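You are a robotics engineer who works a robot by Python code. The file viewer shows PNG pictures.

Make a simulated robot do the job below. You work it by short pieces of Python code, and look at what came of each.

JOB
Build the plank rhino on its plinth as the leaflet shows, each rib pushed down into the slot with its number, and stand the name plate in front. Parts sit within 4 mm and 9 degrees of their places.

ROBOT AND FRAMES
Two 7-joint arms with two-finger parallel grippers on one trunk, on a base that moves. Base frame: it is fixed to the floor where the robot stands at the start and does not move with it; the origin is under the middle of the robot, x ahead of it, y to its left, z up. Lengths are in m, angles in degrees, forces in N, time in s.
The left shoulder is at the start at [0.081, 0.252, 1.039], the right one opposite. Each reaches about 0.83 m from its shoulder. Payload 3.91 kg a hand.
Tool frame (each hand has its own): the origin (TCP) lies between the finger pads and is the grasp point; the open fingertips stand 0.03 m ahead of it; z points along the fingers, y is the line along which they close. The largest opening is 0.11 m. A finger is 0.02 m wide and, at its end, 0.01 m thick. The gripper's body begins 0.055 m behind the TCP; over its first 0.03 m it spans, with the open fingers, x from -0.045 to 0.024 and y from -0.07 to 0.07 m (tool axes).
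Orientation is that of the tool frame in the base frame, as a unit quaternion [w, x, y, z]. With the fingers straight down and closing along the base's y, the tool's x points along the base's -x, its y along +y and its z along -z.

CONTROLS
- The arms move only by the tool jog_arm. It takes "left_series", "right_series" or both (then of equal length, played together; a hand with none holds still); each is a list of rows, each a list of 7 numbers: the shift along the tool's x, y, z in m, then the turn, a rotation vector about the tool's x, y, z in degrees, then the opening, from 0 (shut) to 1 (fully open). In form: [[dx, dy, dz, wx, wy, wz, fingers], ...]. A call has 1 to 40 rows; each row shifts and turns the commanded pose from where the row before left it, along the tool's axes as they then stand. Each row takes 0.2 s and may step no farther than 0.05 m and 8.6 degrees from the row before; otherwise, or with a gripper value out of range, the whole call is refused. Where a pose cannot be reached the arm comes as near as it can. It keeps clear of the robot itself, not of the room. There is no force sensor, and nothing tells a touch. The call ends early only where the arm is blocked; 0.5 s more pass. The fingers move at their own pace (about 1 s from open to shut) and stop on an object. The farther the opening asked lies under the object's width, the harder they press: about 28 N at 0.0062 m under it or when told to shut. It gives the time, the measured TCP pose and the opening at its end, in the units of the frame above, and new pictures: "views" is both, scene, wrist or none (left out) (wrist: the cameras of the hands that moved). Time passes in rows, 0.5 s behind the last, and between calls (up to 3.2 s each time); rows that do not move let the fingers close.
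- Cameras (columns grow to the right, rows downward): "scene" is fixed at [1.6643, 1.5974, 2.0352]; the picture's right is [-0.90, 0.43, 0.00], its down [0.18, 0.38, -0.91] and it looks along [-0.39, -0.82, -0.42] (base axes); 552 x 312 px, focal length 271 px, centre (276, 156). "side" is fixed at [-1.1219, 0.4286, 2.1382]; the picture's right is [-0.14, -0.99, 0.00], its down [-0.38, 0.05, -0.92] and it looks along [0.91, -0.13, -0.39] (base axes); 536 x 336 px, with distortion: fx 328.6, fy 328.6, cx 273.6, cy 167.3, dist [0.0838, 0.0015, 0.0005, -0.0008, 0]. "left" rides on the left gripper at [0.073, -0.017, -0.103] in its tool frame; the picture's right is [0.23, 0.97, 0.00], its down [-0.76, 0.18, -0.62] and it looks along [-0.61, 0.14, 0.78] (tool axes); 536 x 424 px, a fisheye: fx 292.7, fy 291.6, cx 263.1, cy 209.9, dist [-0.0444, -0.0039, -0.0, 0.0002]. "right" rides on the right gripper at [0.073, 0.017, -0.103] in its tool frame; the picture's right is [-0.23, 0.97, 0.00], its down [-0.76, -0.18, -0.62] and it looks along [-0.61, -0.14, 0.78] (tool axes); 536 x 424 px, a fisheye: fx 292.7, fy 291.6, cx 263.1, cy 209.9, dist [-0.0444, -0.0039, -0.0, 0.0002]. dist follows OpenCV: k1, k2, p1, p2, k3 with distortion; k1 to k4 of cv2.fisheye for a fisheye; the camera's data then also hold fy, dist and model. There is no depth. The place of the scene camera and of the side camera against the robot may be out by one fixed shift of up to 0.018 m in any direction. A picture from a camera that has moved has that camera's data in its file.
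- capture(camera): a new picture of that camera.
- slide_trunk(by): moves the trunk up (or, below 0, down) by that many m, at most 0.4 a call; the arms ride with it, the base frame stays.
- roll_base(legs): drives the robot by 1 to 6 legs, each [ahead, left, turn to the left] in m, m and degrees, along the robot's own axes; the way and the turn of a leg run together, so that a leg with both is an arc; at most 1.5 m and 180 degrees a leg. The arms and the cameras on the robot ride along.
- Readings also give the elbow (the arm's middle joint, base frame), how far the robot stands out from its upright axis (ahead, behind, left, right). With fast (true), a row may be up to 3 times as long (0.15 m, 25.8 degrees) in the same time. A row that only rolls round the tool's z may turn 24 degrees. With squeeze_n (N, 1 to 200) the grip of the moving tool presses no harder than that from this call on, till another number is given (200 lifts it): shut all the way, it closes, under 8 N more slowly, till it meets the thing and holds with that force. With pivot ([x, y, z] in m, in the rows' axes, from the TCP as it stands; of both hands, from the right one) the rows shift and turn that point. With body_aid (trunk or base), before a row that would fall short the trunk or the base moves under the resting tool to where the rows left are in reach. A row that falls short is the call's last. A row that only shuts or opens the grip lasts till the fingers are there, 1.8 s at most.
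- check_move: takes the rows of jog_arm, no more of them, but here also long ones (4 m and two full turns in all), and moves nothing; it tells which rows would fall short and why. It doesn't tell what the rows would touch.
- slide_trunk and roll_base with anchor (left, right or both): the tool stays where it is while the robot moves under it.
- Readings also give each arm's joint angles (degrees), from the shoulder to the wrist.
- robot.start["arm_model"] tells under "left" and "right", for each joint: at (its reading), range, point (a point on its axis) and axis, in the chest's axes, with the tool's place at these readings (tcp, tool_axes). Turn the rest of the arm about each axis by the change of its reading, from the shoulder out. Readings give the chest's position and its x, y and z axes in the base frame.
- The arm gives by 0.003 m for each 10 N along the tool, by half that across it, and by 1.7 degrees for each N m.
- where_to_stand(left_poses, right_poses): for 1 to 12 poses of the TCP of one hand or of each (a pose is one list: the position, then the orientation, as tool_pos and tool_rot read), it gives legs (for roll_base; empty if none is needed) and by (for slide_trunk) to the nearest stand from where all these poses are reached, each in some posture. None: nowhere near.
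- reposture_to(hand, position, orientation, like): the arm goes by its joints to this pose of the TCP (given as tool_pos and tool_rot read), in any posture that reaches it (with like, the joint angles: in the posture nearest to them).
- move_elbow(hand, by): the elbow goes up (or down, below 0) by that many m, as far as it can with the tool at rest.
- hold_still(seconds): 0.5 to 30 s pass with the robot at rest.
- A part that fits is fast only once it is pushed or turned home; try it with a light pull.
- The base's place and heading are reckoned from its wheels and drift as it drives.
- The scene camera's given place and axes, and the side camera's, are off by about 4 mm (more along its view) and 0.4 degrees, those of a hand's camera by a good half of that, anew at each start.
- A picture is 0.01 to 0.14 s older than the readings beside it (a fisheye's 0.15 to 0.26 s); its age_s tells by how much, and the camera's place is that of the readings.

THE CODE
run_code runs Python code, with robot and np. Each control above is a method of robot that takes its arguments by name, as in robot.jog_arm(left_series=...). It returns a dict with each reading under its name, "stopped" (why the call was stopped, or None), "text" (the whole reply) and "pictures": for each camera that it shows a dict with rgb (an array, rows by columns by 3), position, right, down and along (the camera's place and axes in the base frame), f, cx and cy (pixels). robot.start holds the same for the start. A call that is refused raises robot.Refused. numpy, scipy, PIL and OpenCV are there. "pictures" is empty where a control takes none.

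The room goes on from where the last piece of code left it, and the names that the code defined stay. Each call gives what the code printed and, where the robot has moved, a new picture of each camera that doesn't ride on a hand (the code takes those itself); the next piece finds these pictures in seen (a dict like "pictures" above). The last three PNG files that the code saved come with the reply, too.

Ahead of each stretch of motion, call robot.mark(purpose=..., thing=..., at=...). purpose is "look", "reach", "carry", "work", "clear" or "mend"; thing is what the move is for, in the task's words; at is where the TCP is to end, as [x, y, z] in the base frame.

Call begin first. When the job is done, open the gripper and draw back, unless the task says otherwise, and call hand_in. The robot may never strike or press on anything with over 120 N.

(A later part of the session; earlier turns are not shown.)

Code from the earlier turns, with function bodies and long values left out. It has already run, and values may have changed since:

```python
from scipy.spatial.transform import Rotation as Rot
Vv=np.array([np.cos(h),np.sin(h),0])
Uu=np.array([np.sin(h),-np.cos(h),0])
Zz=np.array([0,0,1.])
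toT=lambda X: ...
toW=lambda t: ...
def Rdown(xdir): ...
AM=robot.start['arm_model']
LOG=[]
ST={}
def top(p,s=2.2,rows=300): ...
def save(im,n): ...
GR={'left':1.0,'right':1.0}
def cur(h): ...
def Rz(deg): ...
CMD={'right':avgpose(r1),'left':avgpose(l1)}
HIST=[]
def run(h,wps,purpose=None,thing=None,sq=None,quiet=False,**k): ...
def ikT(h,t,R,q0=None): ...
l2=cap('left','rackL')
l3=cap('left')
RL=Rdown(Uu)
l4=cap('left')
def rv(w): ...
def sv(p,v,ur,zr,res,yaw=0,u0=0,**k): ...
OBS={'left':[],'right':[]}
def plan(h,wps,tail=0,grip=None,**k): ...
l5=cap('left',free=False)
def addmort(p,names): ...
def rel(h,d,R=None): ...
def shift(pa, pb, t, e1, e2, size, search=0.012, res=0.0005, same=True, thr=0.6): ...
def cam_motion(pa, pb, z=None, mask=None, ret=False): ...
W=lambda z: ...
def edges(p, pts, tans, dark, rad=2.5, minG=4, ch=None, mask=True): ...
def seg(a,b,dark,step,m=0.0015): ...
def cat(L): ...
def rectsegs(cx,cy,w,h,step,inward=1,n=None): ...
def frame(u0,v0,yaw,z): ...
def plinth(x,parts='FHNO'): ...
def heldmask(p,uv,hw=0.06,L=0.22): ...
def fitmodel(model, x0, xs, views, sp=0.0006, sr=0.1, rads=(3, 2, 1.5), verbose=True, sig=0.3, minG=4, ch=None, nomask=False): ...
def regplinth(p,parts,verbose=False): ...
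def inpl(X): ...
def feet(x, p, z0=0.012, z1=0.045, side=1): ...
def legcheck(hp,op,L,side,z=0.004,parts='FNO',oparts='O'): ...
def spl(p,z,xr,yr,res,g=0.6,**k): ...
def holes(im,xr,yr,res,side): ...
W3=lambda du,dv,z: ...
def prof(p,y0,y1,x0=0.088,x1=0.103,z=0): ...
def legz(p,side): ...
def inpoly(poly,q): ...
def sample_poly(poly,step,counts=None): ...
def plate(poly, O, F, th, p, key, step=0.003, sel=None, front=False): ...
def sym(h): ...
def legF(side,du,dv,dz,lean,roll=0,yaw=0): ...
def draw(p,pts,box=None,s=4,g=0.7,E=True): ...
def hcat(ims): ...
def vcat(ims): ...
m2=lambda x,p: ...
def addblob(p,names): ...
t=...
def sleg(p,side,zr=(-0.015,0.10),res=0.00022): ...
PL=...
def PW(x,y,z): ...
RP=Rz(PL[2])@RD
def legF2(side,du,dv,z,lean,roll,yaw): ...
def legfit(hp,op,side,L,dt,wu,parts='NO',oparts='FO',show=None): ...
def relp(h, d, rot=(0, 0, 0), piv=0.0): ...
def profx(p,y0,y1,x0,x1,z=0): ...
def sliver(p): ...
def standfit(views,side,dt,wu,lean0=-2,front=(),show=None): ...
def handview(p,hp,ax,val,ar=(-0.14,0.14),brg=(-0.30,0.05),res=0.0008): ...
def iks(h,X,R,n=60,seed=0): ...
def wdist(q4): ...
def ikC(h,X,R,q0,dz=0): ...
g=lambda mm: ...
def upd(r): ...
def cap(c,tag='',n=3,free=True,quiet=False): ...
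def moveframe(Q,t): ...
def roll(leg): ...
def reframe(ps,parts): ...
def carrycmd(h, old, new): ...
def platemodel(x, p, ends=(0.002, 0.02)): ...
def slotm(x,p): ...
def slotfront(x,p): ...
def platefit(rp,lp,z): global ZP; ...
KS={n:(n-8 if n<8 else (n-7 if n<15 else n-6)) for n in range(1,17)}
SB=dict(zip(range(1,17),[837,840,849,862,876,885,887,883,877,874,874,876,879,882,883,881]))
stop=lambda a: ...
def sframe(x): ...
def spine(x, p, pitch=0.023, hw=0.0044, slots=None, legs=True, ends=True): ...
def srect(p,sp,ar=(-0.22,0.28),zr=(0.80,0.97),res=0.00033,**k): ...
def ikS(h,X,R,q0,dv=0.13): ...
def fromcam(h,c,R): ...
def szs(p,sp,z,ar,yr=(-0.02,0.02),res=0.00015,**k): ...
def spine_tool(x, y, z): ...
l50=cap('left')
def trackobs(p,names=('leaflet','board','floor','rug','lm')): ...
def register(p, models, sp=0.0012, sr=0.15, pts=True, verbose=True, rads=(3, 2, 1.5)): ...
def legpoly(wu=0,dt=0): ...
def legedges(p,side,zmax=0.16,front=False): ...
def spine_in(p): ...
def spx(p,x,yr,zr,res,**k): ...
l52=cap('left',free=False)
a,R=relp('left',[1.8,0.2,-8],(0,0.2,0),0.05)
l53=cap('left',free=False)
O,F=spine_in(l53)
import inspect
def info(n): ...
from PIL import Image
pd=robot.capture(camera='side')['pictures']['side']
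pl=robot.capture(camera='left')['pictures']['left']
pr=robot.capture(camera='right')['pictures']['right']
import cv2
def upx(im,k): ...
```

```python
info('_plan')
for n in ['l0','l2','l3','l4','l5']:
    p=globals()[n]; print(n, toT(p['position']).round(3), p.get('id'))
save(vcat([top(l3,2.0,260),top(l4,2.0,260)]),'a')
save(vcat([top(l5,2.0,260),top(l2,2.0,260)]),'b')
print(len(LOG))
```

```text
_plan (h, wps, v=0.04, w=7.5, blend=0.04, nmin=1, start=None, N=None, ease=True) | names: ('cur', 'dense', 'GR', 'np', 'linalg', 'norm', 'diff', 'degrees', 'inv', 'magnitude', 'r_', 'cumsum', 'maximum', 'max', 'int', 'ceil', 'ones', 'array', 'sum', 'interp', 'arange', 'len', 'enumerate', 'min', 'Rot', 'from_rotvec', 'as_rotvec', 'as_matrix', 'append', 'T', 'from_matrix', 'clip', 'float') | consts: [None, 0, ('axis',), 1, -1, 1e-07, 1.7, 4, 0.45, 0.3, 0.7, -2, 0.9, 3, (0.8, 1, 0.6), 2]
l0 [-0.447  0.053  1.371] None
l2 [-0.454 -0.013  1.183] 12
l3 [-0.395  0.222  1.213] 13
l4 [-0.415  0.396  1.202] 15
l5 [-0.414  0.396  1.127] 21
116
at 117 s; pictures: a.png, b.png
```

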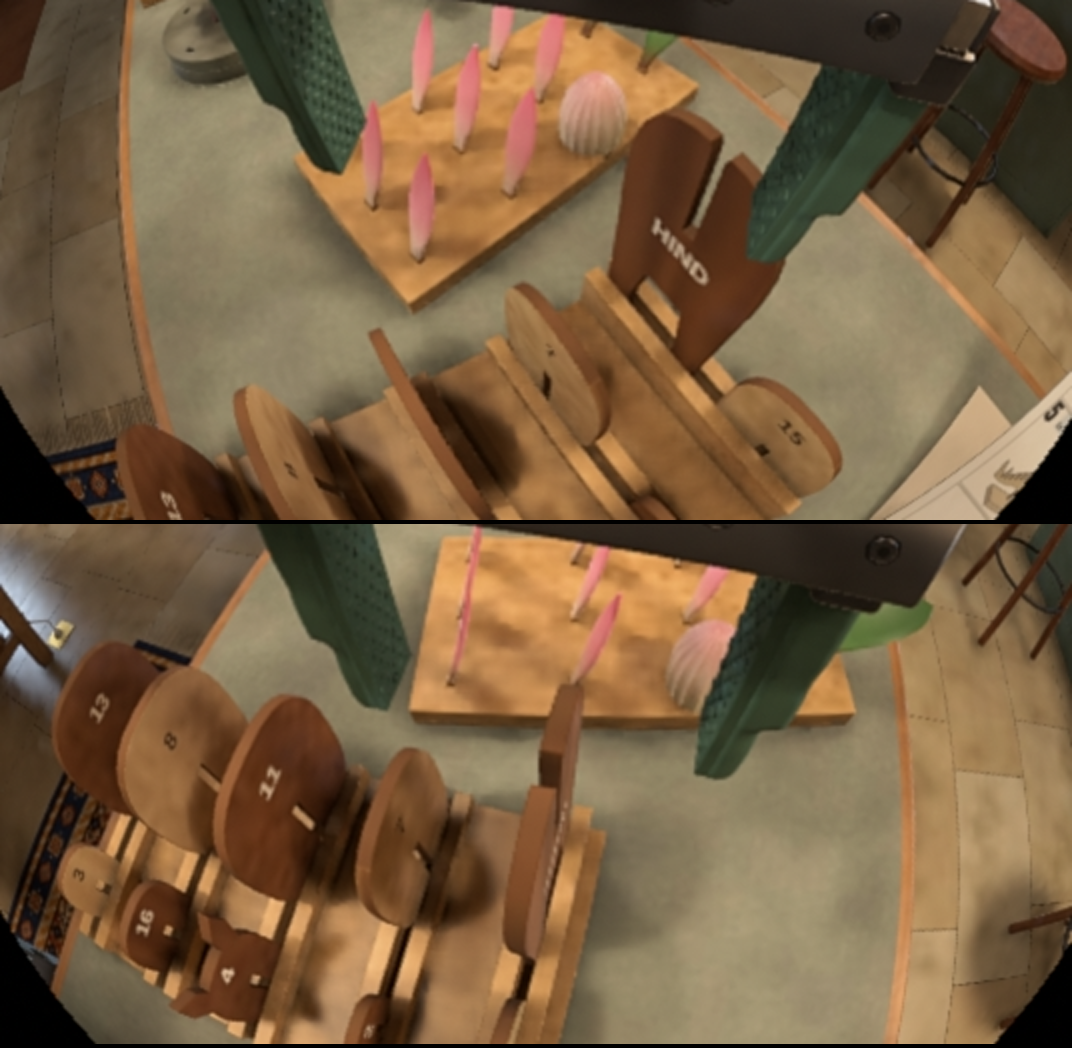

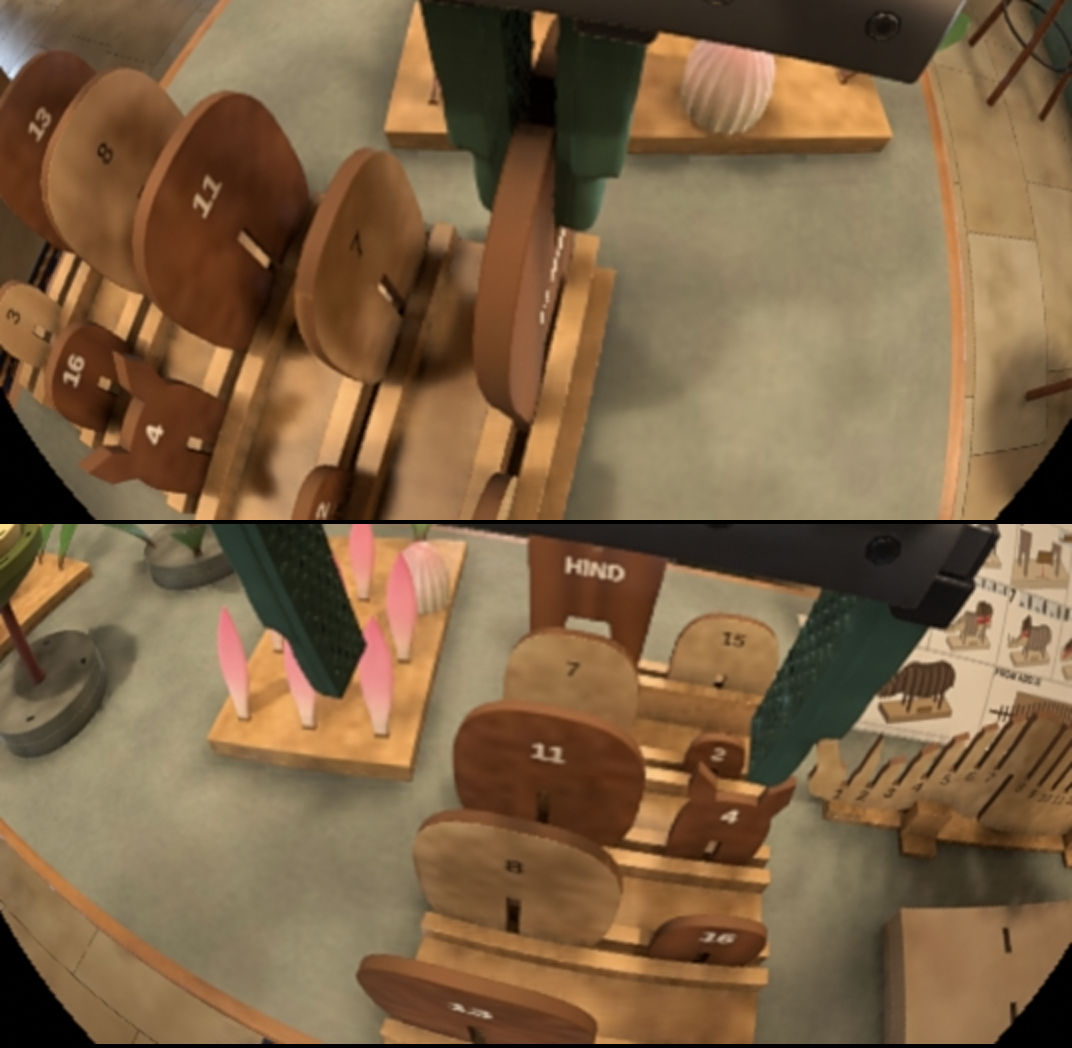

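```python
for n in range(1,17):
    print(n, KS[n], SB[n], round(float(stop(23*KS[n]-8)),1), round(float(stop(23*KS[n]+8)),1))
ims=[sv(l2,0.125,(-0.56,-0.41),(0.80,0.97),0.0004),sv(l4,0.133,(-0.56,-0.41),(0.80,0.97),0.0004),sv(l3,0.133,(-0.56,-0.41),(0.80,0.97),0.0004)]
ims2=[sv(l2,0.207,(-0.56,-0.41),(0.80,0.97),0.0004),sv(l4,0.215,(-0.56,-0.41),(0.80,0.97),0.0004),sv(l5,0.215,(-0.56,-0.41),(0.80,0.97),0.0004)]
save(vcat([hcat(ims),hcat(ims2)]),'a')
```

```text
1 -7 837 860.3 865.1
2 -6 840 867.2 872.0
3 -5 849 876.9 888.0
4 -4 862 894.7 910.0
5 -3 876 915.5 928.0
6 -2 885 932.0 941.0
7 -1 887 943.7 950.0
8 1 883 951.0 947.0
9 2 877 945.3 941.9
10 3 874 940.7 939.3
11 4 874 939.1 939.8
12 5 876 940.5 943.3
13 6 879 944.4 946.5
14 7 882 947.0 947.0
15 9 883 939.4 929.0
16 10 881 923.2 907.9
at 117 s; pictures: a.png
```

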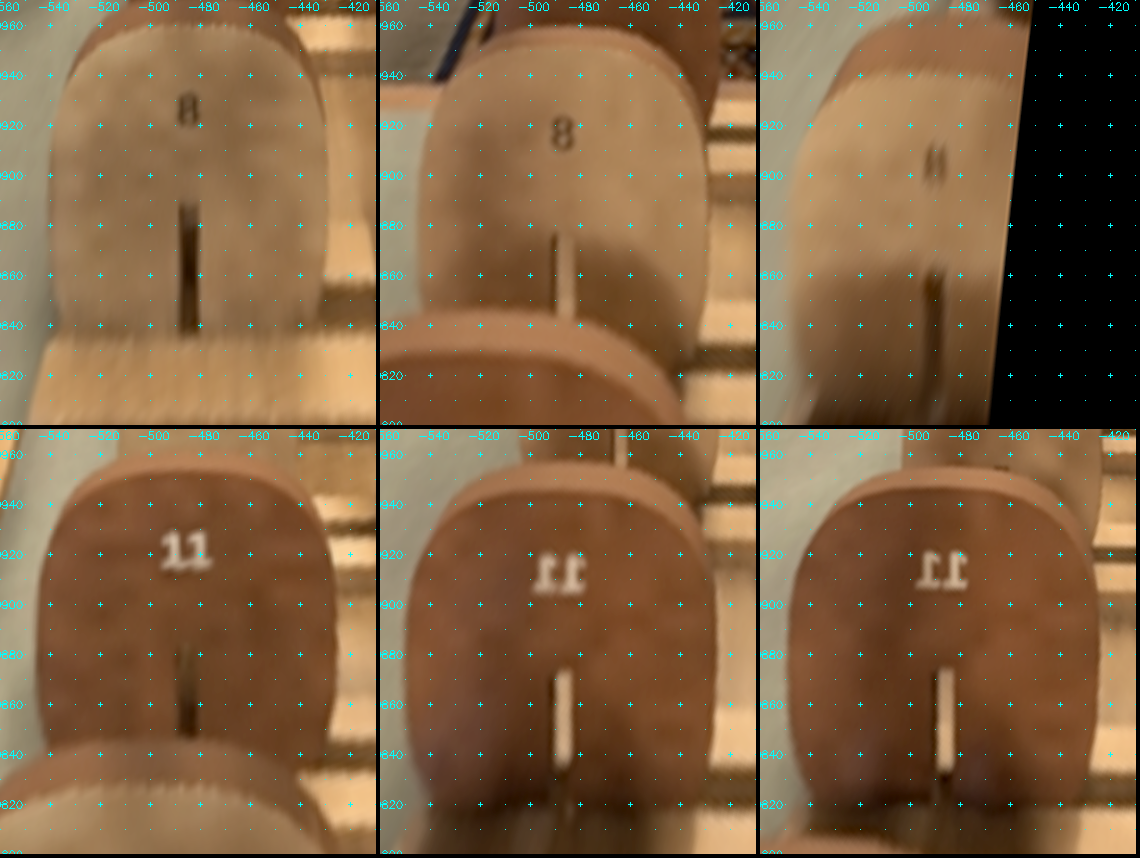

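```python
t=spine(np.array([-0.0906,0.1072,-0.55,0,0.0874,0]),l2); print([a.shape for a in t], t[2][:3], t[1][:3])
# rib params: [u,v,yaw,lean,zc,a,b,n,roll]; frame columns: e1 (width), e2 (normal), e3 (up)
def ribframe(x):
    F=Rz(x[2])@np.c_[Uu,Vv,Zz]@rv(np.radians([x[3],0,0]))@rv(np.radians([0,x[8],0]))
    return toW([x[0],x[1],x[4]]),F
def ribout(a,b,n,th):
    c,s=np.cos(th),np.sin(th)
    r=(np.abs(c/a)**n+np.abs(s/b)**n)**(-1/n)
    X,Z=r*c,r*s
    N=np.c_[np.sign(X)*np.abs(X/a)**(n-1)/a,np.sign(Z)*np.abs(Z/b)**(n-1)/b]; N/=np.linalg.norm(N,axis=1,keepdims=True)
    return X,Z,N
def ribhides(x,C,P,m=0.002):
    O,F=ribframe(x); c=(C-O)@F; q=(P-O)@F; hid=np.zeros(len(P),bool)
    for y in (-0.004,0.004):
        t=(y-c[1])/(q[:,1]-c[1]+1e-12); I=c+t[:,None]*(q-c)
        hid|=(t>0)&(t<0.995)&((np.abs(I[:,0]/(x[5]+m))**x[7]+np.abs(I[:,2]/(x[6]+m))**x[7])<1)
    return hid
def ribmodel(x0,others=(),zmin=0.836,slot=True,step=0.003,thr=(-90,270),hide=None):
    cache={}
    O0,F0=ribframe(x0); M=int(np.pi*(x0[5]+x0[6])*1.08/step*(thr[1]-thr[0])/360)
    th=np.radians(np.linspace(thr[0],thr[1],M,endpoint=False))
    fs=np.linspace(0.06,0.85,max(3,int(x0[6]*0.8/step)))
    def m(x,p):
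        O,F=ribframe(x); X,Z,N=ribout(x[5],x[6],x[7],th)
        if slot:
            k=len(fs); X=np.r_[X,np.full(k,0.0044),np.full(k,-0.0044),-0.0015,0.0015]; Z=np.r_[Z,-fs*x[6],-fs*x[6],0,0]
            N=np.r_[N,np.tile([-1,0],(k,1)),np.tile([1,0],(k,1)),[[0,-1],[0,-1]]]
        c0=(p['position']-O0)@F0; s=np.sign(c0[1])
        P=np.r_[np.c_[X,np.full(len(X),0.004*s),Z],np.c_[X,np.full(len(X),-0.004*s),Z]]; N3=np.tile(np.c_[N[:,0],0*X,N[:,1]],(2,1))
        T=np.c_[-N3[:,2],0*N3[:,0],N3[:,0]]
        Pw=O+P@F.T
        if id(p) not in cache:
            d=c0-P; d/=np.linalg.norm(d,axis=1,keepdims=True); cs=(d*N3).sum(1); n=len(X)
            dist=np.linalg.norm(c0)
            rimpx=0.008*np.abs(cs)/dist*p['f']
            keep=np.r_[(cs[:n]<0)|(rimpx[:n]>2.5),(cs[n:]>0)]
            if abs(c0[1])<0.004: keep=np.r_[cs[:n]>0.15,cs[n:]>0.15]
            isout=np.tile(np.arange(n)<M,2)
            keep&=~(isout&(np.abs(P[:,0])<0.008)&(P[:,2]<0))
            keep&=isout|(np.arange(2*n)<n)&(cs<0.02)
            keep&=Pw[:,2]>zmin
            for o in others: keep&=~ribhides(o,p['position'],Pw)
            if hide is not None: keep&=~hide(p,Pw)
            cache[id(p)]=keep
        k=cache[id(p)]
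        return Pw[k],(T@F.T)[k],np.zeros((k.sum(),3))
    return m
def mkrib(u,v,top,a,n=2.7,zb=0.808): return np.array([u,v,0,0,(top+zb)/2,a,(top-zb)/2,n,0.])
RB={13:mkrib(-0.487,0.051,0.95,0.06),8:mkrib(-0.4865,0.133,0.954,0.058),11:mkrib(-0.487,0.215,0.950,0.062),7:mkrib(-0.487,0.297,0.945,0.05)}
def oth(n): return [x for k,x in RB.items() if k!=n]
SG=np.array([0.004,0.004,1.0,1.0,0.004,0.005,0.005,0.4,0])
out=[]
for n in (8,11):
    m=ribmodel(RB[n],oth(n))
    r=fitmodel(m,RB[n],SG,[l2,l3,l4,l5],rads=(4,3,2,1.5))
    print(type(r),len(r)); print(np.round(r[0],4),np.round(r[1],4))
    RB[n]=r[0]
    out.append(hcat([draw(p,m(RB[n],p)[0],s=3) for p in (l2,l4,l5)]))
save(vcat(out),'a')
```

```text
Traceback (most recent call last):
  File "code112", line 1, in <module>
    t=spine(np.array([-0.0906,0.1072,-0.55,0,0.0874,0]),l2); print([a.shape for a in t], t[2][:3], t[1][:3])
                                                                    ^^^^^^^
AttributeError: 'NoneType' object has no attribute 'shape'
at 117 s; pictures: none, as the robot has not moved
```

```python
t=spine(np.array([-0.0906,0.1072,-0.55,0,0.0874,0]),l2); print([getattr(a,'shape',None) for a in t], t[1][:3])
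t=plinth(PL,'O'); print([getattr(a,'shape',None) for a in t])
t=legedges(l2,1); print([getattr(a,'shape',None) for a in t])
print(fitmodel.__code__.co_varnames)
```

```text
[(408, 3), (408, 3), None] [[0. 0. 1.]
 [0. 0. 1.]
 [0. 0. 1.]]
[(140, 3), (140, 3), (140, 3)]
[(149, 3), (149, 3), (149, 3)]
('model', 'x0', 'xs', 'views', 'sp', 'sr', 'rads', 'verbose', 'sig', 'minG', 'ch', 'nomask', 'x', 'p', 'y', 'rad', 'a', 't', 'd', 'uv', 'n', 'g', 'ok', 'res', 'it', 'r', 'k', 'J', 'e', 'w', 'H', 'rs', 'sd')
at 117 s; pictures: none, as the robot has not moved
```

```python
# rib params: [u,v,yaw,lean,zc,a,b,n,roll]; frame columns: e1 (width), e2 (normal), e3 (up)
def ribframe(x):
    F=Rz(x[2])@np.c_[Uu,Vv,Zz]@rv(np.radians([x[3],0,0]))@rv(np.radians([0,x[8],0]))
    return toW([x[0],x[1],x[4]]),F
def ribout(a,b,n,th):
    c,s=np.cos(th),np.sin(th)
    r=(np.abs(c/a)**n+np.abs(s/b)**n)**(-1/n)
    X,Z=r*c,r*s
    N=np.c_[np.sign(X)*np.abs(X/a)**(n-1)/a,np.sign(Z)*np.abs(Z/b)**(n-1)/b]; N/=np.linalg.norm(N,axis=1,keepdims=True)
    return X,Z,N
def ribhides(x,C,P,m=0.002):
    O,F=ribframe(x); c=(C-O)@F; q=(P-O)@F; hid=np.zeros(len(P),bool)
    for y in (-0.004,0.004):
        t=(y-c[1])/(q[:,1]-c[1]+1e-12); I=c+t[:,None]*(q-c)
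        hid|=(t>0)&(t<0.995)&((np.abs(I[:,0]/(x[5]+m))**x[7]+np.abs(I[:,2]/(x[6]+m))**x[7])<1)
    return hid
def ribmodel(x0,others=(),zmin=0.836,slot=True,step=0.003,thr=(-90,270),hide=None):
    cache={}
    O0,F0=ribframe(x0); M=int(np.pi*(x0[5]+x0[6])*1.08/step*(thr[1]-thr[0])/360)
    th=np.radians(np.linspace(thr[0],thr[1],M,endpoint=False))
    fs=np.linspace(0.06,0.85,max(3,int(x0[6]*0.8/step)))
    def m(x,p):
        O,F=ribframe(x); X,Z,N=ribout(x[5],x[6],x[7],th)
        if slot:
            k=len(fs); X=np.r_[X,np.full(k,0.0044),np.full(k,-0.0044),-0.0015,0.0015]; Z=np.r_[Z,-fs*x[6],-fs*x[6],0,0]
            N=np.r_[N,np.tile([-1,0],(k,1)),np.tile([1,0],(k,1)),[[0,-1],[0,-1]]]
        c0=(p['position']-O0)@F0 if id(p) not in cache else cache[id(p)][1]
        s=np.sign(c0[1])
        P=np.r_[np.c_[X,np.full(len(X),0.004*s),Z],np.c_[X,np.full(len(X),-0.004*s),Z]]; N3=np.tile(np.c_[N[:,0],0*X,N[:,1]],(2,1))
        T=np.c_[-N3[:,2],0*N3[:,0],N3[:,0]]
        Pw=O+P@F.T
        if id(p) not in cache:
            d=c0-P; d/=np.linalg.norm(d,axis=1,keepdims=True); cs=(d*N3).sum(1); n=len(X)
            dist=np.linalg.norm(c0)
            rimpx=0.008*np.abs(cs)/dist*p['f']
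            keep=np.r_[(cs[:n]<0)|(rimpx[:n]>2.5),(cs[n:]>0)]
            if abs(c0[1])<0.004: keep=np.r_[cs[:n]>0.15,cs[n:]>0.15]
            isout=np.tile(np.arange(n)<M,2)
            keep&=~(isout&(np.abs(P[:,0])<0.008)&(P[:,2]<0))
            keep&=isout|(np.arange(2*n)<n)&(cs<0.02)
            keep&=Pw[:,2]>zmin
            for o in others: keep&=~ribhides(o,p['position'],Pw)
            if hide is not None: keep&=~hide(p,Pw)
            cache[id(p)]=(keep,c0)
        k=cache[id(p)][0]
        return Pw[k],(T@F.T)[k],None
    return m
def mkrib(u,v,top,a,n=2.7,zb=0.808): return np.array([u,v,0,0,(top+zb)/2,a,(top-zb)/2,n,0.])
RB={13:mkrib(-0.487,0.051,0.95,0.06),8:mkrib(-0.4865,0.133,0.954,0.058),11:mkrib(-0.487,0.215,0.950,0.062),7:mkrib(-0.487,0.297,0.945,0.05)}
def oth(n): return [x for k,x in RB.items() if k!=n]
SG=np.array([0.004,0.004,1.0,1.0,0.004,0.005,0.005,0.4,0])
out=[]
for n in (8,11):
    m=ribmodel(RB[n],oth(n))
    r=fitmodel(m,RB[n],SG,[l2,l3,l4,l5],rads=(4,3,2,1.5))
    print(type(r),len(r)); print(np.round(r[0],4),np.round(r[1],4))
    RB[n]=r[0]
    out.append(hcat([draw(p,m(RB[n],p)[0],s=3) for p in (l2,l4,l5)]))
save(vcat(out),'a')
```

```text
view 12 left 146 / 156 med 0.13 [ 0.05 -0.12  0.06 -0.03 -0.12  0.07]
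  view 13 left 82 / 158 med 0.14 [ 0.02 -0.47  0.75 -0.1  -0.02 -0.13]
  view 15 left 130 / 141 med 0.08 [ 0.02  0.09 -0.53  0.02 -0.02  0.04]
  view 21 left 106 / 119 med 0.10 [-0.1   0.5  -0.28  0.05 -0.   -0.01]
<class 'tuple'> 2
[-0.4855  0.1331  0.5803  0.1273  0.881   0.0576  0.0737  2.7609  0.    ] [0.0004 0.0004 0.0866 0.0918 0.0008 0.0001 0.0003 0.0127 0.    ]
  view 12 left 120 / 151 med 0.13 [ 0.42  0.29  0.59  0.   -0.1   0.09]
  view 13 left 132 / 161 med 0.13 [-0.66 -0.24 -0.05  0.    0.05 -0.17]
  view 15 left 146 / 157 med 0.07 [ 0.21 -0.13 -0.32  0.03 -0.01  0.07]
  view 21 left 150 / 157 med 0.06 [ 0.01  0.08 -0.24  0.02 -0.   -0.01]
<class 'tuple'> 2
[-0.486   0.2153  0.624   0.0293  0.8797  0.0611  0.0713  2.7899  0.    ] [0.0004 0.0004 0.0666 0.0744 0.0008 0.0001 0.0003 0.0113 0.    ]
at 117 s; pictures: a.png
```

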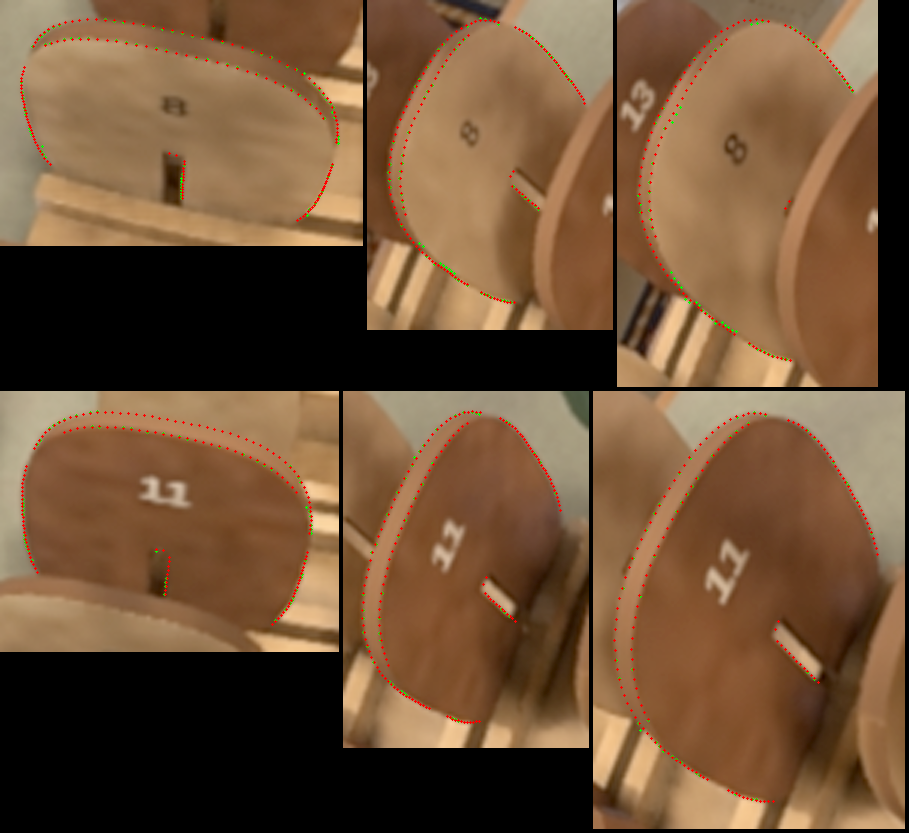

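```python
RB[13]=mkrib(-0.485,0.051,0.950,0.06,2.78); RB[7]=mkrib(-0.487,0.297,0.942,0.05,2.78)
ims=[sv(l4,0.055,(-0.42,-0.32),(0.80,0.95),0.0004),sv(l4,0.137,(-0.42,-0.32),(0.80,0.95),0.0004),sv(l4,0.219,(-0.42,-0.32),(0.80,0.95),0.0004),sv(l2,0.211,(-0.42,-0.32),(0.80,0.95),0.0004)]
ims2=[sv(l2,0.129,(-0.42,-0.32),(0.80,0.95),0.0004),sv(l2,0.293,(-0.42,-0.32),(0.80,0.95),0.0004),sv(l2,0.375,(-0.42,-0.32),(0.80,0.95),0.0004),sv(l3,0.375,(-0.42,-0.32),(0.80,0.95),0.0004)]
save(vcat([hcat(ims),hcat(ims2)]),'b')
out=[]
for n in (13,7):
    RB[n][2]=0.6
    m=ribmodel(RB[n],oth(n))
    r=fitmodel(m,RB[n],SG,[l2,l3,l4,l5],rads=(4,3,2,1.5))
    print(np.round(r[0],4),np.round(r[1],4))
    RB[n]=r[0]
    out.append(hcat([draw(p,m(RB[n],p)[0],s=3) for p in (l3,l4,l5)]))
save(vcat(out),'a')
```

```text
view 12 left 123 / 157 med 0.07 [ 0.28 -0.45  0.87 -0.05 -0.02  0.06]
  view 13 left 56 / 154 med 0.09 [ 0.06  0.66 -0.3   0.06 -0.02 -0.06]
  view 15 left 81 / 111 med 0.21 [-0.19 -1.29  0.48 -0.14  0.04  0.05]
  view 21 left 38 / 88 med 0.12 [-0.15  1.07 -1.07  0.19 -0.08 -0.11]
[-0.4852  0.0515  0.3547 -0.1457  0.8799  0.0587  0.0727  2.7974  0.    ] [0.0004 0.0006 0.1148 0.1153 0.0008 0.0001 0.0005 0.022  0.    ]
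  view 12 left 74 / 92 med 0.20 [ 0.02  0.16 -0.11  0.03 -0.03 -0.01]
  view 13 left 120 / 139 med 0.13 [-0.34 -0.79  0.07 -0.   -0.09 -0.14]
  view 15 left 120 / 138 med 0.10 [ 0.25  0.26 -0.03 -0.09 -0.    0.09]
  view 21 left 127 / 140 med 0.12 [ 0.08  0.38  0.06 -0.04 -0.03  0.08]
[-0.4871  0.2966  0.6759 -0.0449  0.8752  0.0494  0.0688  2.8078  0.    ] [0.0004 0.0004 0.0772 0.0881 0.0009 0.0001 0.0004 0.0167 0.    ]
at 117 s; pictures: b.png, a.png
```

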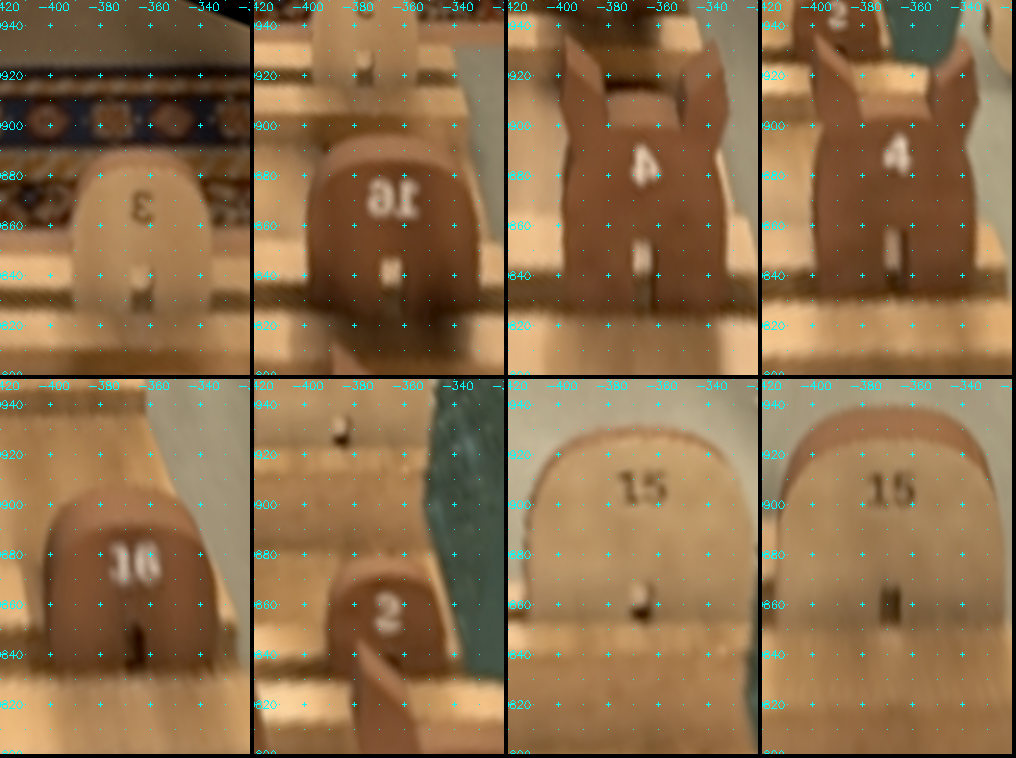

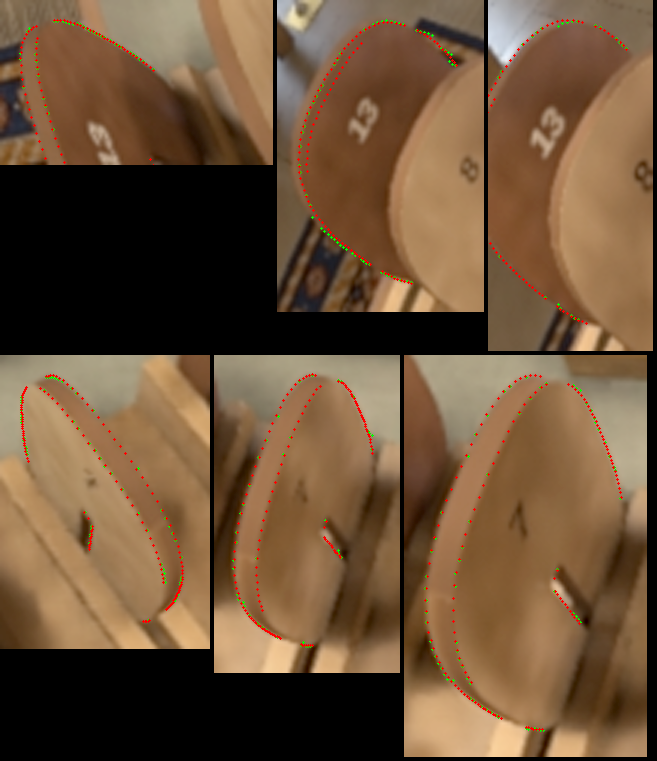

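```python
print(np.round(ST['left_joint angles']),np.round(ST['right_joint angles']))
print(AM['left']['range'] if isinstance(AM['left'],dict) and 'range' in AM['left'] else AM['left'])
RLo=Rz(0.6)@Rdown(-Uu); RRo=Rz(-0.5)@Rdown(Uu)
def chain(h,L,q=None):
    for t,R,nm in L:
        r=ikT(h,t,R,q); q=r[0] if isinstance(r,tuple) else r
        print(nm,np.round(t,3),r)
chain('left',[([-0.3,0.12,1.1],RLo,'via'),([-0.507,0.133,1.0],RLo,'h8'),([-0.507,0.133,0.955],RLo,'g8'),([-0.507,0.133,1.12],RLo,'up'),([-0.3,0.1,1.19],Rz(45)@RLo,'mid'),([-0.068,0.087,1.19],RP,'hov'),([-0.068,0.087,1.045],RP,'seat')])
```

```text
[104.  12. -96. 113.  88. -85.  11.] [  94.   89.  -91.  110.  -30.   73. -168.]
[[-66.0, 170.0], [-23.0, 147.0], [-147.0, 147.0], [2.0, 144.0], [-164.0, 164.0], [-115.0, 115.0], [-172.0, 172.0]]
via [-0.3   0.12  1.1 ] (array([115.,  62., -92., 131., 100., -93., -20.]), np.float64(0.0), 13, array([-0.58, -0.02,  1.27]))
h8 [-0.507  0.133  1.   ] (array([ 86.,  87., -79., 116.,  86., -84., -61.]), np.float64(0.0), 28, array([-0.63, -0.15,  1.22]))
g8 [-0.507  0.133  0.955] (array([ 73.,  86., -73., 114.,  82., -78., -61.]), np.float64(0.0), 30, array([-0.63, -0.14,  1.21]))
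up [-0.507  0.133  1.12 ] (array([  94.,   86.,  -67.,  114.,   95., -103.,  -60.]), np.float64(0.0), 12, array([-0.63, -0.14,  1.24]))
mid [-0.3   0.1   1.19] (array([ 128.,   61.,  -88.,  129.,  114., -100.,   26.]), np.float64(0.0), 15, array([-0.57, -0.03,  1.31]))
hov [-0.068  0.087  1.19 ] (array([128.,  19., -87., 116., 116., -89.,  97.]), np.float64(0.0), 26, array([-0.38,  0.1 ,  1.37]))
seat [-0.068  0.087  1.045] (array([112.,  18., -98., 122.,  94., -81., 103.]), np.float64(0.0), 22, array([-0.37,  0.13,  1.28]))
at 117 s; pictures: none, as the robot has not moved
```

```python
print(relp('left',(0,0,6.5)))
pp,RRr=relp('left',(0,0,6.5))[:2]
r=plan('left',[(pp,RRr,0.0)],start=CMD['left'],grip=g(18),nmin=2)
print(type(r)); print(np.round(np.array(r[0] if isinstance(r,tuple) else r),4))
print(g(18), toT(CMD['left'][0]))
print(HIST[-1][:2] if len(HIST) else None)
```

```text
(array([0.6755, 0.5396, 1.0099]), array([[-0.8737,  0.4865, -0.0028],
       [ 0.4865,  0.8737,  0.0027],
       [ 0.0037,  0.001 , -1.    ]]))
<class 'tuple'>
[[ 0.      0.     -0.0032  0.      0.      0.      0.    ]
 [ 0.      0.     -0.0032  0.      0.      0.      0.    ]
 [ 0.      0.      0.      0.      0.      0.      0.1636]]
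0.16363636363636364 [-0.0303  0.1083  1.0034]
('left', (array([0.6755, 0.5396, 1.0034]), array([[-0.8737,  0.4865, -0.0028],
       [ 0.4865,  0.8737,  0.0027],
       [ 0.0037,  0.001 , -1.    ]])))
at 117 s; pictures: none, as the robot has not moved
```

```python
pp,R0=relp('left',(0,0,6.5))[:2]
run('left',[(pp,R0,0.0)],'clear','spine',grip=g(22),nmin=2)
RLk=Rz(0.6)@RL
def ribgrip(n,off,dz,R):
    x=RB[n]; O,F=ribframe(x)
    ztop=x[6]*(1-abs(off/x[5])**x[7])**(1/x[7])
    return O+R[:,0]*off+Zz*(ztop+dz)
G8=ribgrip(8,0.02,0.004,RLk); print(toT(G8))
run('left',[(pp+Zz*0.105,R0,g(24),0.03),(toW([-0.24,0.115,1.115]),Rz(90)@R0,g(28),0.1),(G8+Zz*0.115,RLk,g(30),0.05),(G8+Zz*0.045,RLk,g(30))],'reach','rib 8',tail=2)
l50=cap('left'); r50=cap('right')
save(top(l50,2.0,260),'a'); save(top(r50,2.0,260),'b')
```

```text
left T=[-0.03    0.1064  1.0096] w=0.0221 q=[104  12 -96 113  88 -85  11] err(mm)=[ 0.3 -2.  -0.3] rot=[-0.    0.04  0.02]
[-0.4655  0.1333  0.9573]
left T=[-0.4655  0.1323  1.0005] w=0.0297 q=[105  84 -99 121  86 -83 127] err(mm)=[ 0.  -1.  -1.8] rot=[-0.05 -0.25 -0.16]
 cap left 116 pose-cmd [-0.4 -1.7 -1.7] [-0.07 -0.25 -0.23]
 cap right 117 pose-cmd [4.2 0.6 3.4] [ 0.38 -0.14 -0.06]
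at 124 s; pictures: scene, side, a.png, b.png
```

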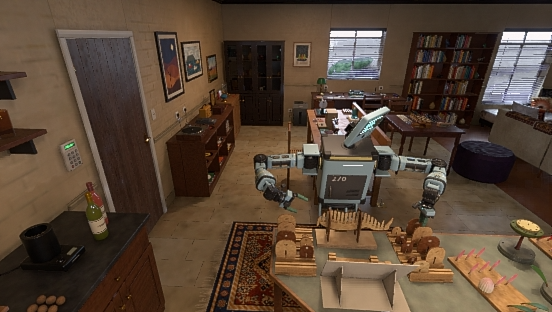

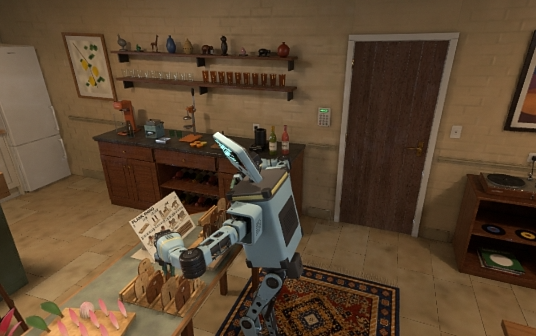

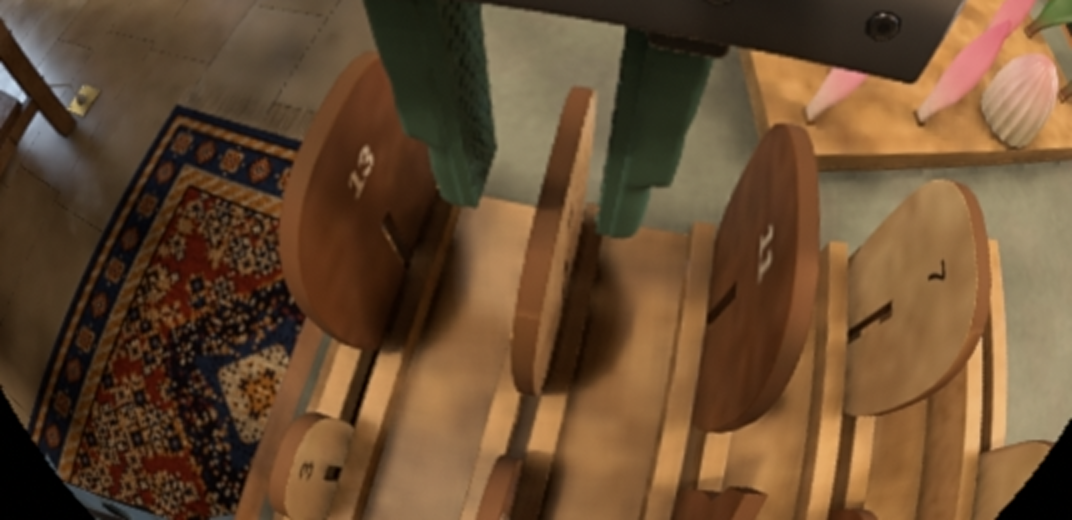

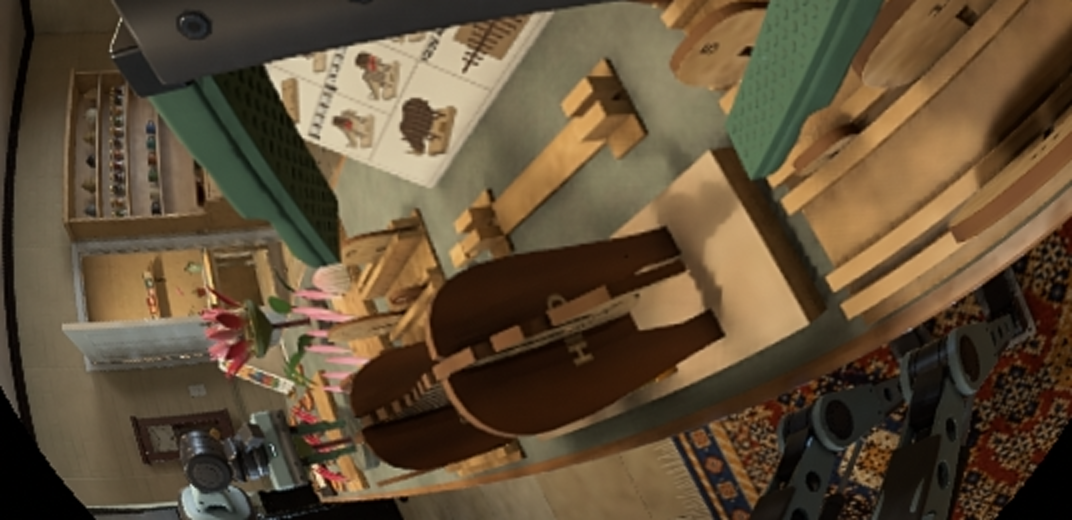

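```python
def ribs_static(p,ns,sig=0.4):
    return [ribmodel(RB[n],oth(n))(RB[n],p)+(sig,False) for n in ns]
P0=l50['P'].copy(); R0_=l50['R'].copy()
try:
    register(l50,ribs_static(l50,(13,8,11,7)),pts=False,sp=0.002,sr=0.2,rads=(4,3,2,1.5))
except Exception as e:
    import traceback; traceback.print_exc()
print(toT(P0),toT(l50['P']),toT(CMD['left'][0]), l50.get('dv'))
pts=np.concatenate([m[0] for m in ribs_static(l50,(13,8,11,7))])
save(draw(l50,pts,s=3,E=False),'a')
print([ (o[0] if isinstance(o,tuple) else o.get('id')) for o in (OBS['left'] if isinstance(OBS,dict) else OBS)][-3:])
```

```text
reg 116 left [61, 77, 156, 120] med 0.27 pts 0  [ 0.28  1.08  1.65 -0.04 -0.14 -0.18] sd [0.23 0.15 0.11]
[-0.4659  0.1316  1.0006] [-0.4662  0.1327  1.0022] [-0.4655  0.1333  1.0023] [ 0.0003  0.0011  0.0016 -0.0007 -0.0024 -0.0032]
Traceback (most recent call last):
  File "code119", line 11, in <module>
    print([ (o[0] if isinstance(o,tuple) else o.get('id')) for o in (OBS['left'] if isinstance(OBS,dict) else OBS)][-3:])
                                              ^^^^^
AttributeError: 'list' object has no attribute 'get'
at 124 s; pictures: a.png
```

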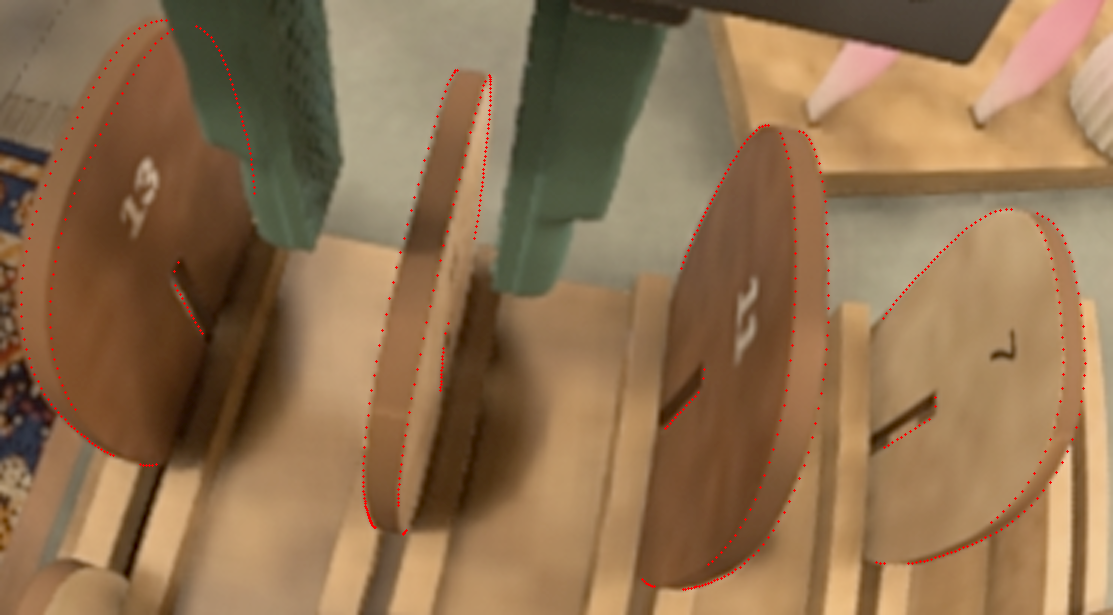

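```python
RB[13]=mkrib(-0.4848,0.0513,0.951,0.0587,2.79); RB[13][2]=0.6
for n in (13,8,11,7):
    m=ribmodel(RB[n],oth(n))
    r=fitmodel(m,RB[n],SG*np.array([1,1,0.3,1,1,1,1,0.1,1]),[l2,l3,l4,l5,l50],rads=(2,1.5,1.5),verbose=False)
    print(n,np.round(r[0],4),'top %.4f bot %.4f'%(r[0][4]+r[0][6],r[0][4]-r[0][6])); RB[n]=r[0]
register(l50,ribs_static(l50,(13,8,11,7)),pts=False,sp=0.002,sr=0.2)
print(toT(l50['P']),toT(CMD['left'][0]))
SP=np.array([-0.0906,0.1072,-0.55,0,0.0874,0])
def slotpos(n,sp=None):
    sp=SP if sp is None else sp
    O,F=sframe(sp)
    return O+F[:,0]*0.023*KS[n]+F[:,2]*(SB[n]-880)/1000
print(toT(slotpos(8)),inpl(slotpos(8)))
chain('left',[([-0.4655,0.133,0.957],RLk,'g8'),([-0.4655,0.133,1.12],RLk,'up'),([-0.36,0.115,1.2],Rz(-30)@RLk,'a'),([-0.2,0.09,1.22],Rz(-80)@RLk,'b'),([-0.068,0.087,1.22],RP,'hov')])
```

```text
13 [-0.485   0.052   0.3695  0.1223  0.8801  0.059   0.0727  2.7856  0.    ] top 0.9527 bot 0.8074
8 [-0.4857  0.1326  0.5924  0.0067  0.8803  0.0577  0.0739  2.7635  0.    ] top 0.9542 bot 0.8064
11 [-0.4862  0.2148  0.5716 -0.0472  0.8787  0.0613  0.0716  2.789   0.    ] top 0.9503 bot 0.8072
7 [-0.4873  0.2964  0.6914 -0.0731  0.8742  0.0495  0.0689  2.8061  0.    ] top 0.9431 bot 0.8052
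  reg 116 left [46, 77, 153, 123] med 0.20 pts 0  [ 0.28  0.7   1.24 -0.07 -0.07 -0.11] sd [0.23 0.14 0.11]
[-0.466   0.1324  1.0018] [-0.4655  0.1333  1.0023]
[-0.0676  0.107   0.9704] [-0.0686 -0.0006  0.1371]
g8 [-0.466  0.133  0.957] (array([ 80.,  83., -80., 119.,  80., -79., 127.]), np.float64(0.0), 25, array([-0.62, -0.13,  1.21]))
up [-0.466  0.133  1.12 ] (array([ 103.,   83.,  -76.,  120.,   97., -102.,  128.]), np.float64(0.0), 13, array([-0.62, -0.12,  1.24]))
a [-0.36   0.115  1.2  ] (array([ 130.,   69.,  -89.,  125.,  113., -105.,  119.]), np.float64(0.0), 10, array([-0.6 , -0.06,  1.3 ]))
b [-0.2   0.09  1.22] (array([133.,  43., -87., 126., 121., -96.,  96.]), np.float64(0.0), 18, array([-0.5 ,  0.04,  1.36]))
hov [-0.068  0.087  1.22 ] (array([131.,  19., -85., 114., 119., -92.,  96.]), np.float64(0.0), 23, array([-0.38,  0.09,  1.39]))
at 124 s; pictures: none, as the robot has not moved
```

```python
corr=l50['P']-CMD['left'][0]
G8=ribgrip(8,0.02,0.006,RLk)
run('left',[(G8-corr,RLk,g(20))],'reach','rib 8',v=0.02,grip=0.0,tail=1)
l51=cap('left',free=False)
l51['held']=(-0.085,0.045,0.0,0.16)
register(l51,ribs_static(l51,(13,11,7)),pts=False,sp=0.002,sr=0.2)
print(toT(l51['P']),toT(G8))
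del l51['held']
m=ribmodel(RB[8],oth(8),slot=False)
r=fitmodel(m,RB[8],np.array([0.001,0.002,1,1,0.001,0,0,0,0]),[l51],sp=1e-5,sr=0.001)
print(np.round(r[0]-RB[8],4),np.round(r[1],4))
save(top(l51,2.0,260),'a'); save(draw(l51,m(r[0],l51)[0],s=4),'b')
```

```text
left T=[-0.4655  0.1331  0.9579] w=0.0076 q=[ 102   82 -105  118   82  -76  128] err(mm)=[-0.2 -0.6 -1.3] rot=[-0.16 -0.28  0.21]
 cap left 118 pose-cmd [-0.5 -0.9 -1.3] [-0.18 -0.27  0.21]
  reg 118 left [101, 123, 134] med 0.25 pts 0  [ 0.18  0.74 -1.48  0.21 -0.16 -0.04] sd [0.12 0.08 0.07]
[-0.466   0.1336  0.9564] [-0.4657  0.1328  0.9588]
  view 118 left 57 / 151 med 0.11 [ 0. -0. -0. -0. -0. -0.]
[-0.001  -0.0005  0.0818 -0.3591  0.0003  0.      0.      0.      0.    ] [0.0002 0.0005 0.4332 0.1615 0.0008 0.     0.     0.     0.    ]
at 126 s; pictures: scene, side, a.png, b.png
```

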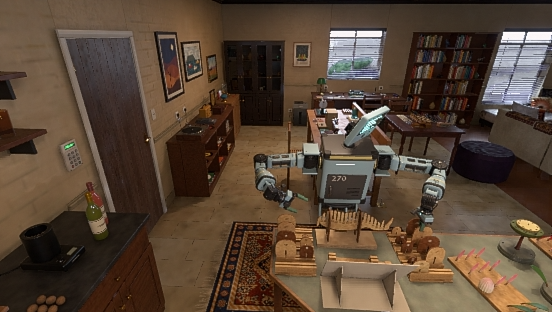

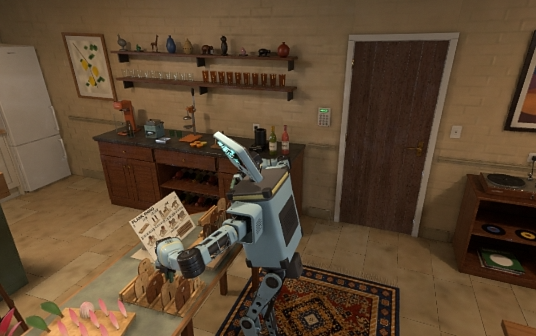

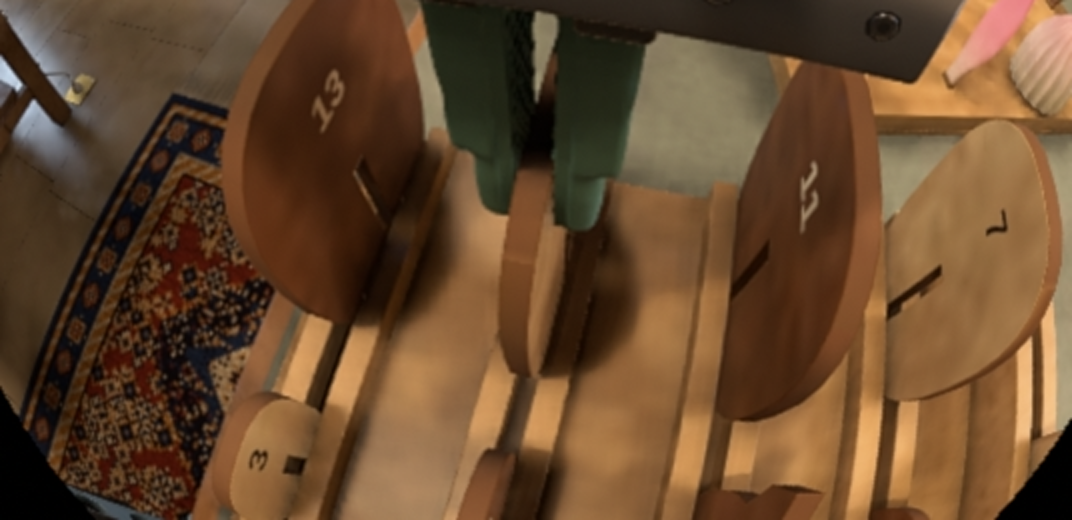

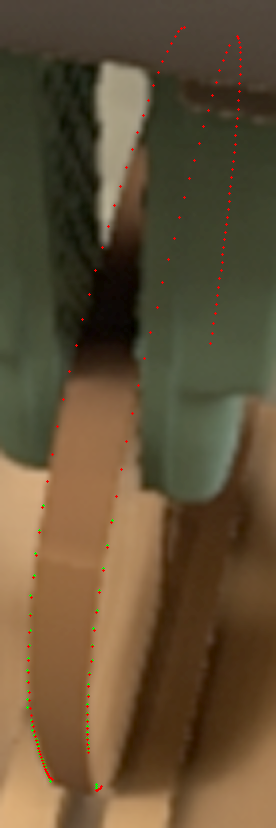

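```python
BT=np.c_[Uu,Vv,Zz]
def toparams(O,F,shape):
    e=Rot.from_matrix(BT.T@F).as_euler('ZXY',degrees=True); t=toT(O)
    return np.array([t[0],t[1],e[0],e[1],t[2],shape[0],shape[1],shape[2],e[2]])
def inhand(x,p):
    O,F=ribframe(x); return (p['R'].T@(O-p['P']),p['R'].T@F)
def heldparams(n,P,R): return toparams(P+R@INH[n][0],R@INH[n][1],RB[n][5:8])
INH={}
INH[8]=inhand(r[0],l51); print(np.round(INH[8][0]*1000,1),np.round(INH[8][1],4))
DONE={}
H8=slotpos(8)+Zz*(0.150)-RP@INH[8][0]; print(toT(H8))
p0=CMD['left'][0]
run('left',[(p0+Zz*0.03,RLk,0.0,0.005)],'carry','rib 8',v=0.02,ease=False,quiet=True) if False else None
run('left',[(p0+Zz*0.18,RLk,0.0,0.05),(toW([-0.36,0.115,1.205]),Rz(-30)@RLk,0.0,0.08),(toW([-0.2,0.092,1.222]),Rz(-80)@RLk,0.0,0.08),(H8+Zz*0.025,RP,0.0,0.02),(H8,RP,0.0)],'carry','rib 8',tail=2)
l52=cap('left'); r52=cap('right')
save(top(l52,2.0,260),'a'); save(top(r52,2.0,260),'b')
```

```text
[-21.3   0.2  77.2] [[ 1.      0.0024  0.0047]
 [ 0.0024 -1.     -0.003 ]
 [ 0.0047  0.003  -1.    ]]
[-0.0676  0.0857  1.1976]
left T=[-0.067   0.0838  1.1978] w=0.0076 q=[125  19 -83 116 115 -93  99] err(mm)=[ 0.6 -1.8  0.2] rot=[-0.22 -0.14  0.22]
 cap left 119 pose-cmd [-0.5 -2.2  0.4] [-0.2  -0.19  0.22]
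 cap right 120 pose-cmd [3.8 0.3 3.8] [ 0.38 -0.14 -0.06]
at 131 s; pictures: scene, side, a.png, b.png
```

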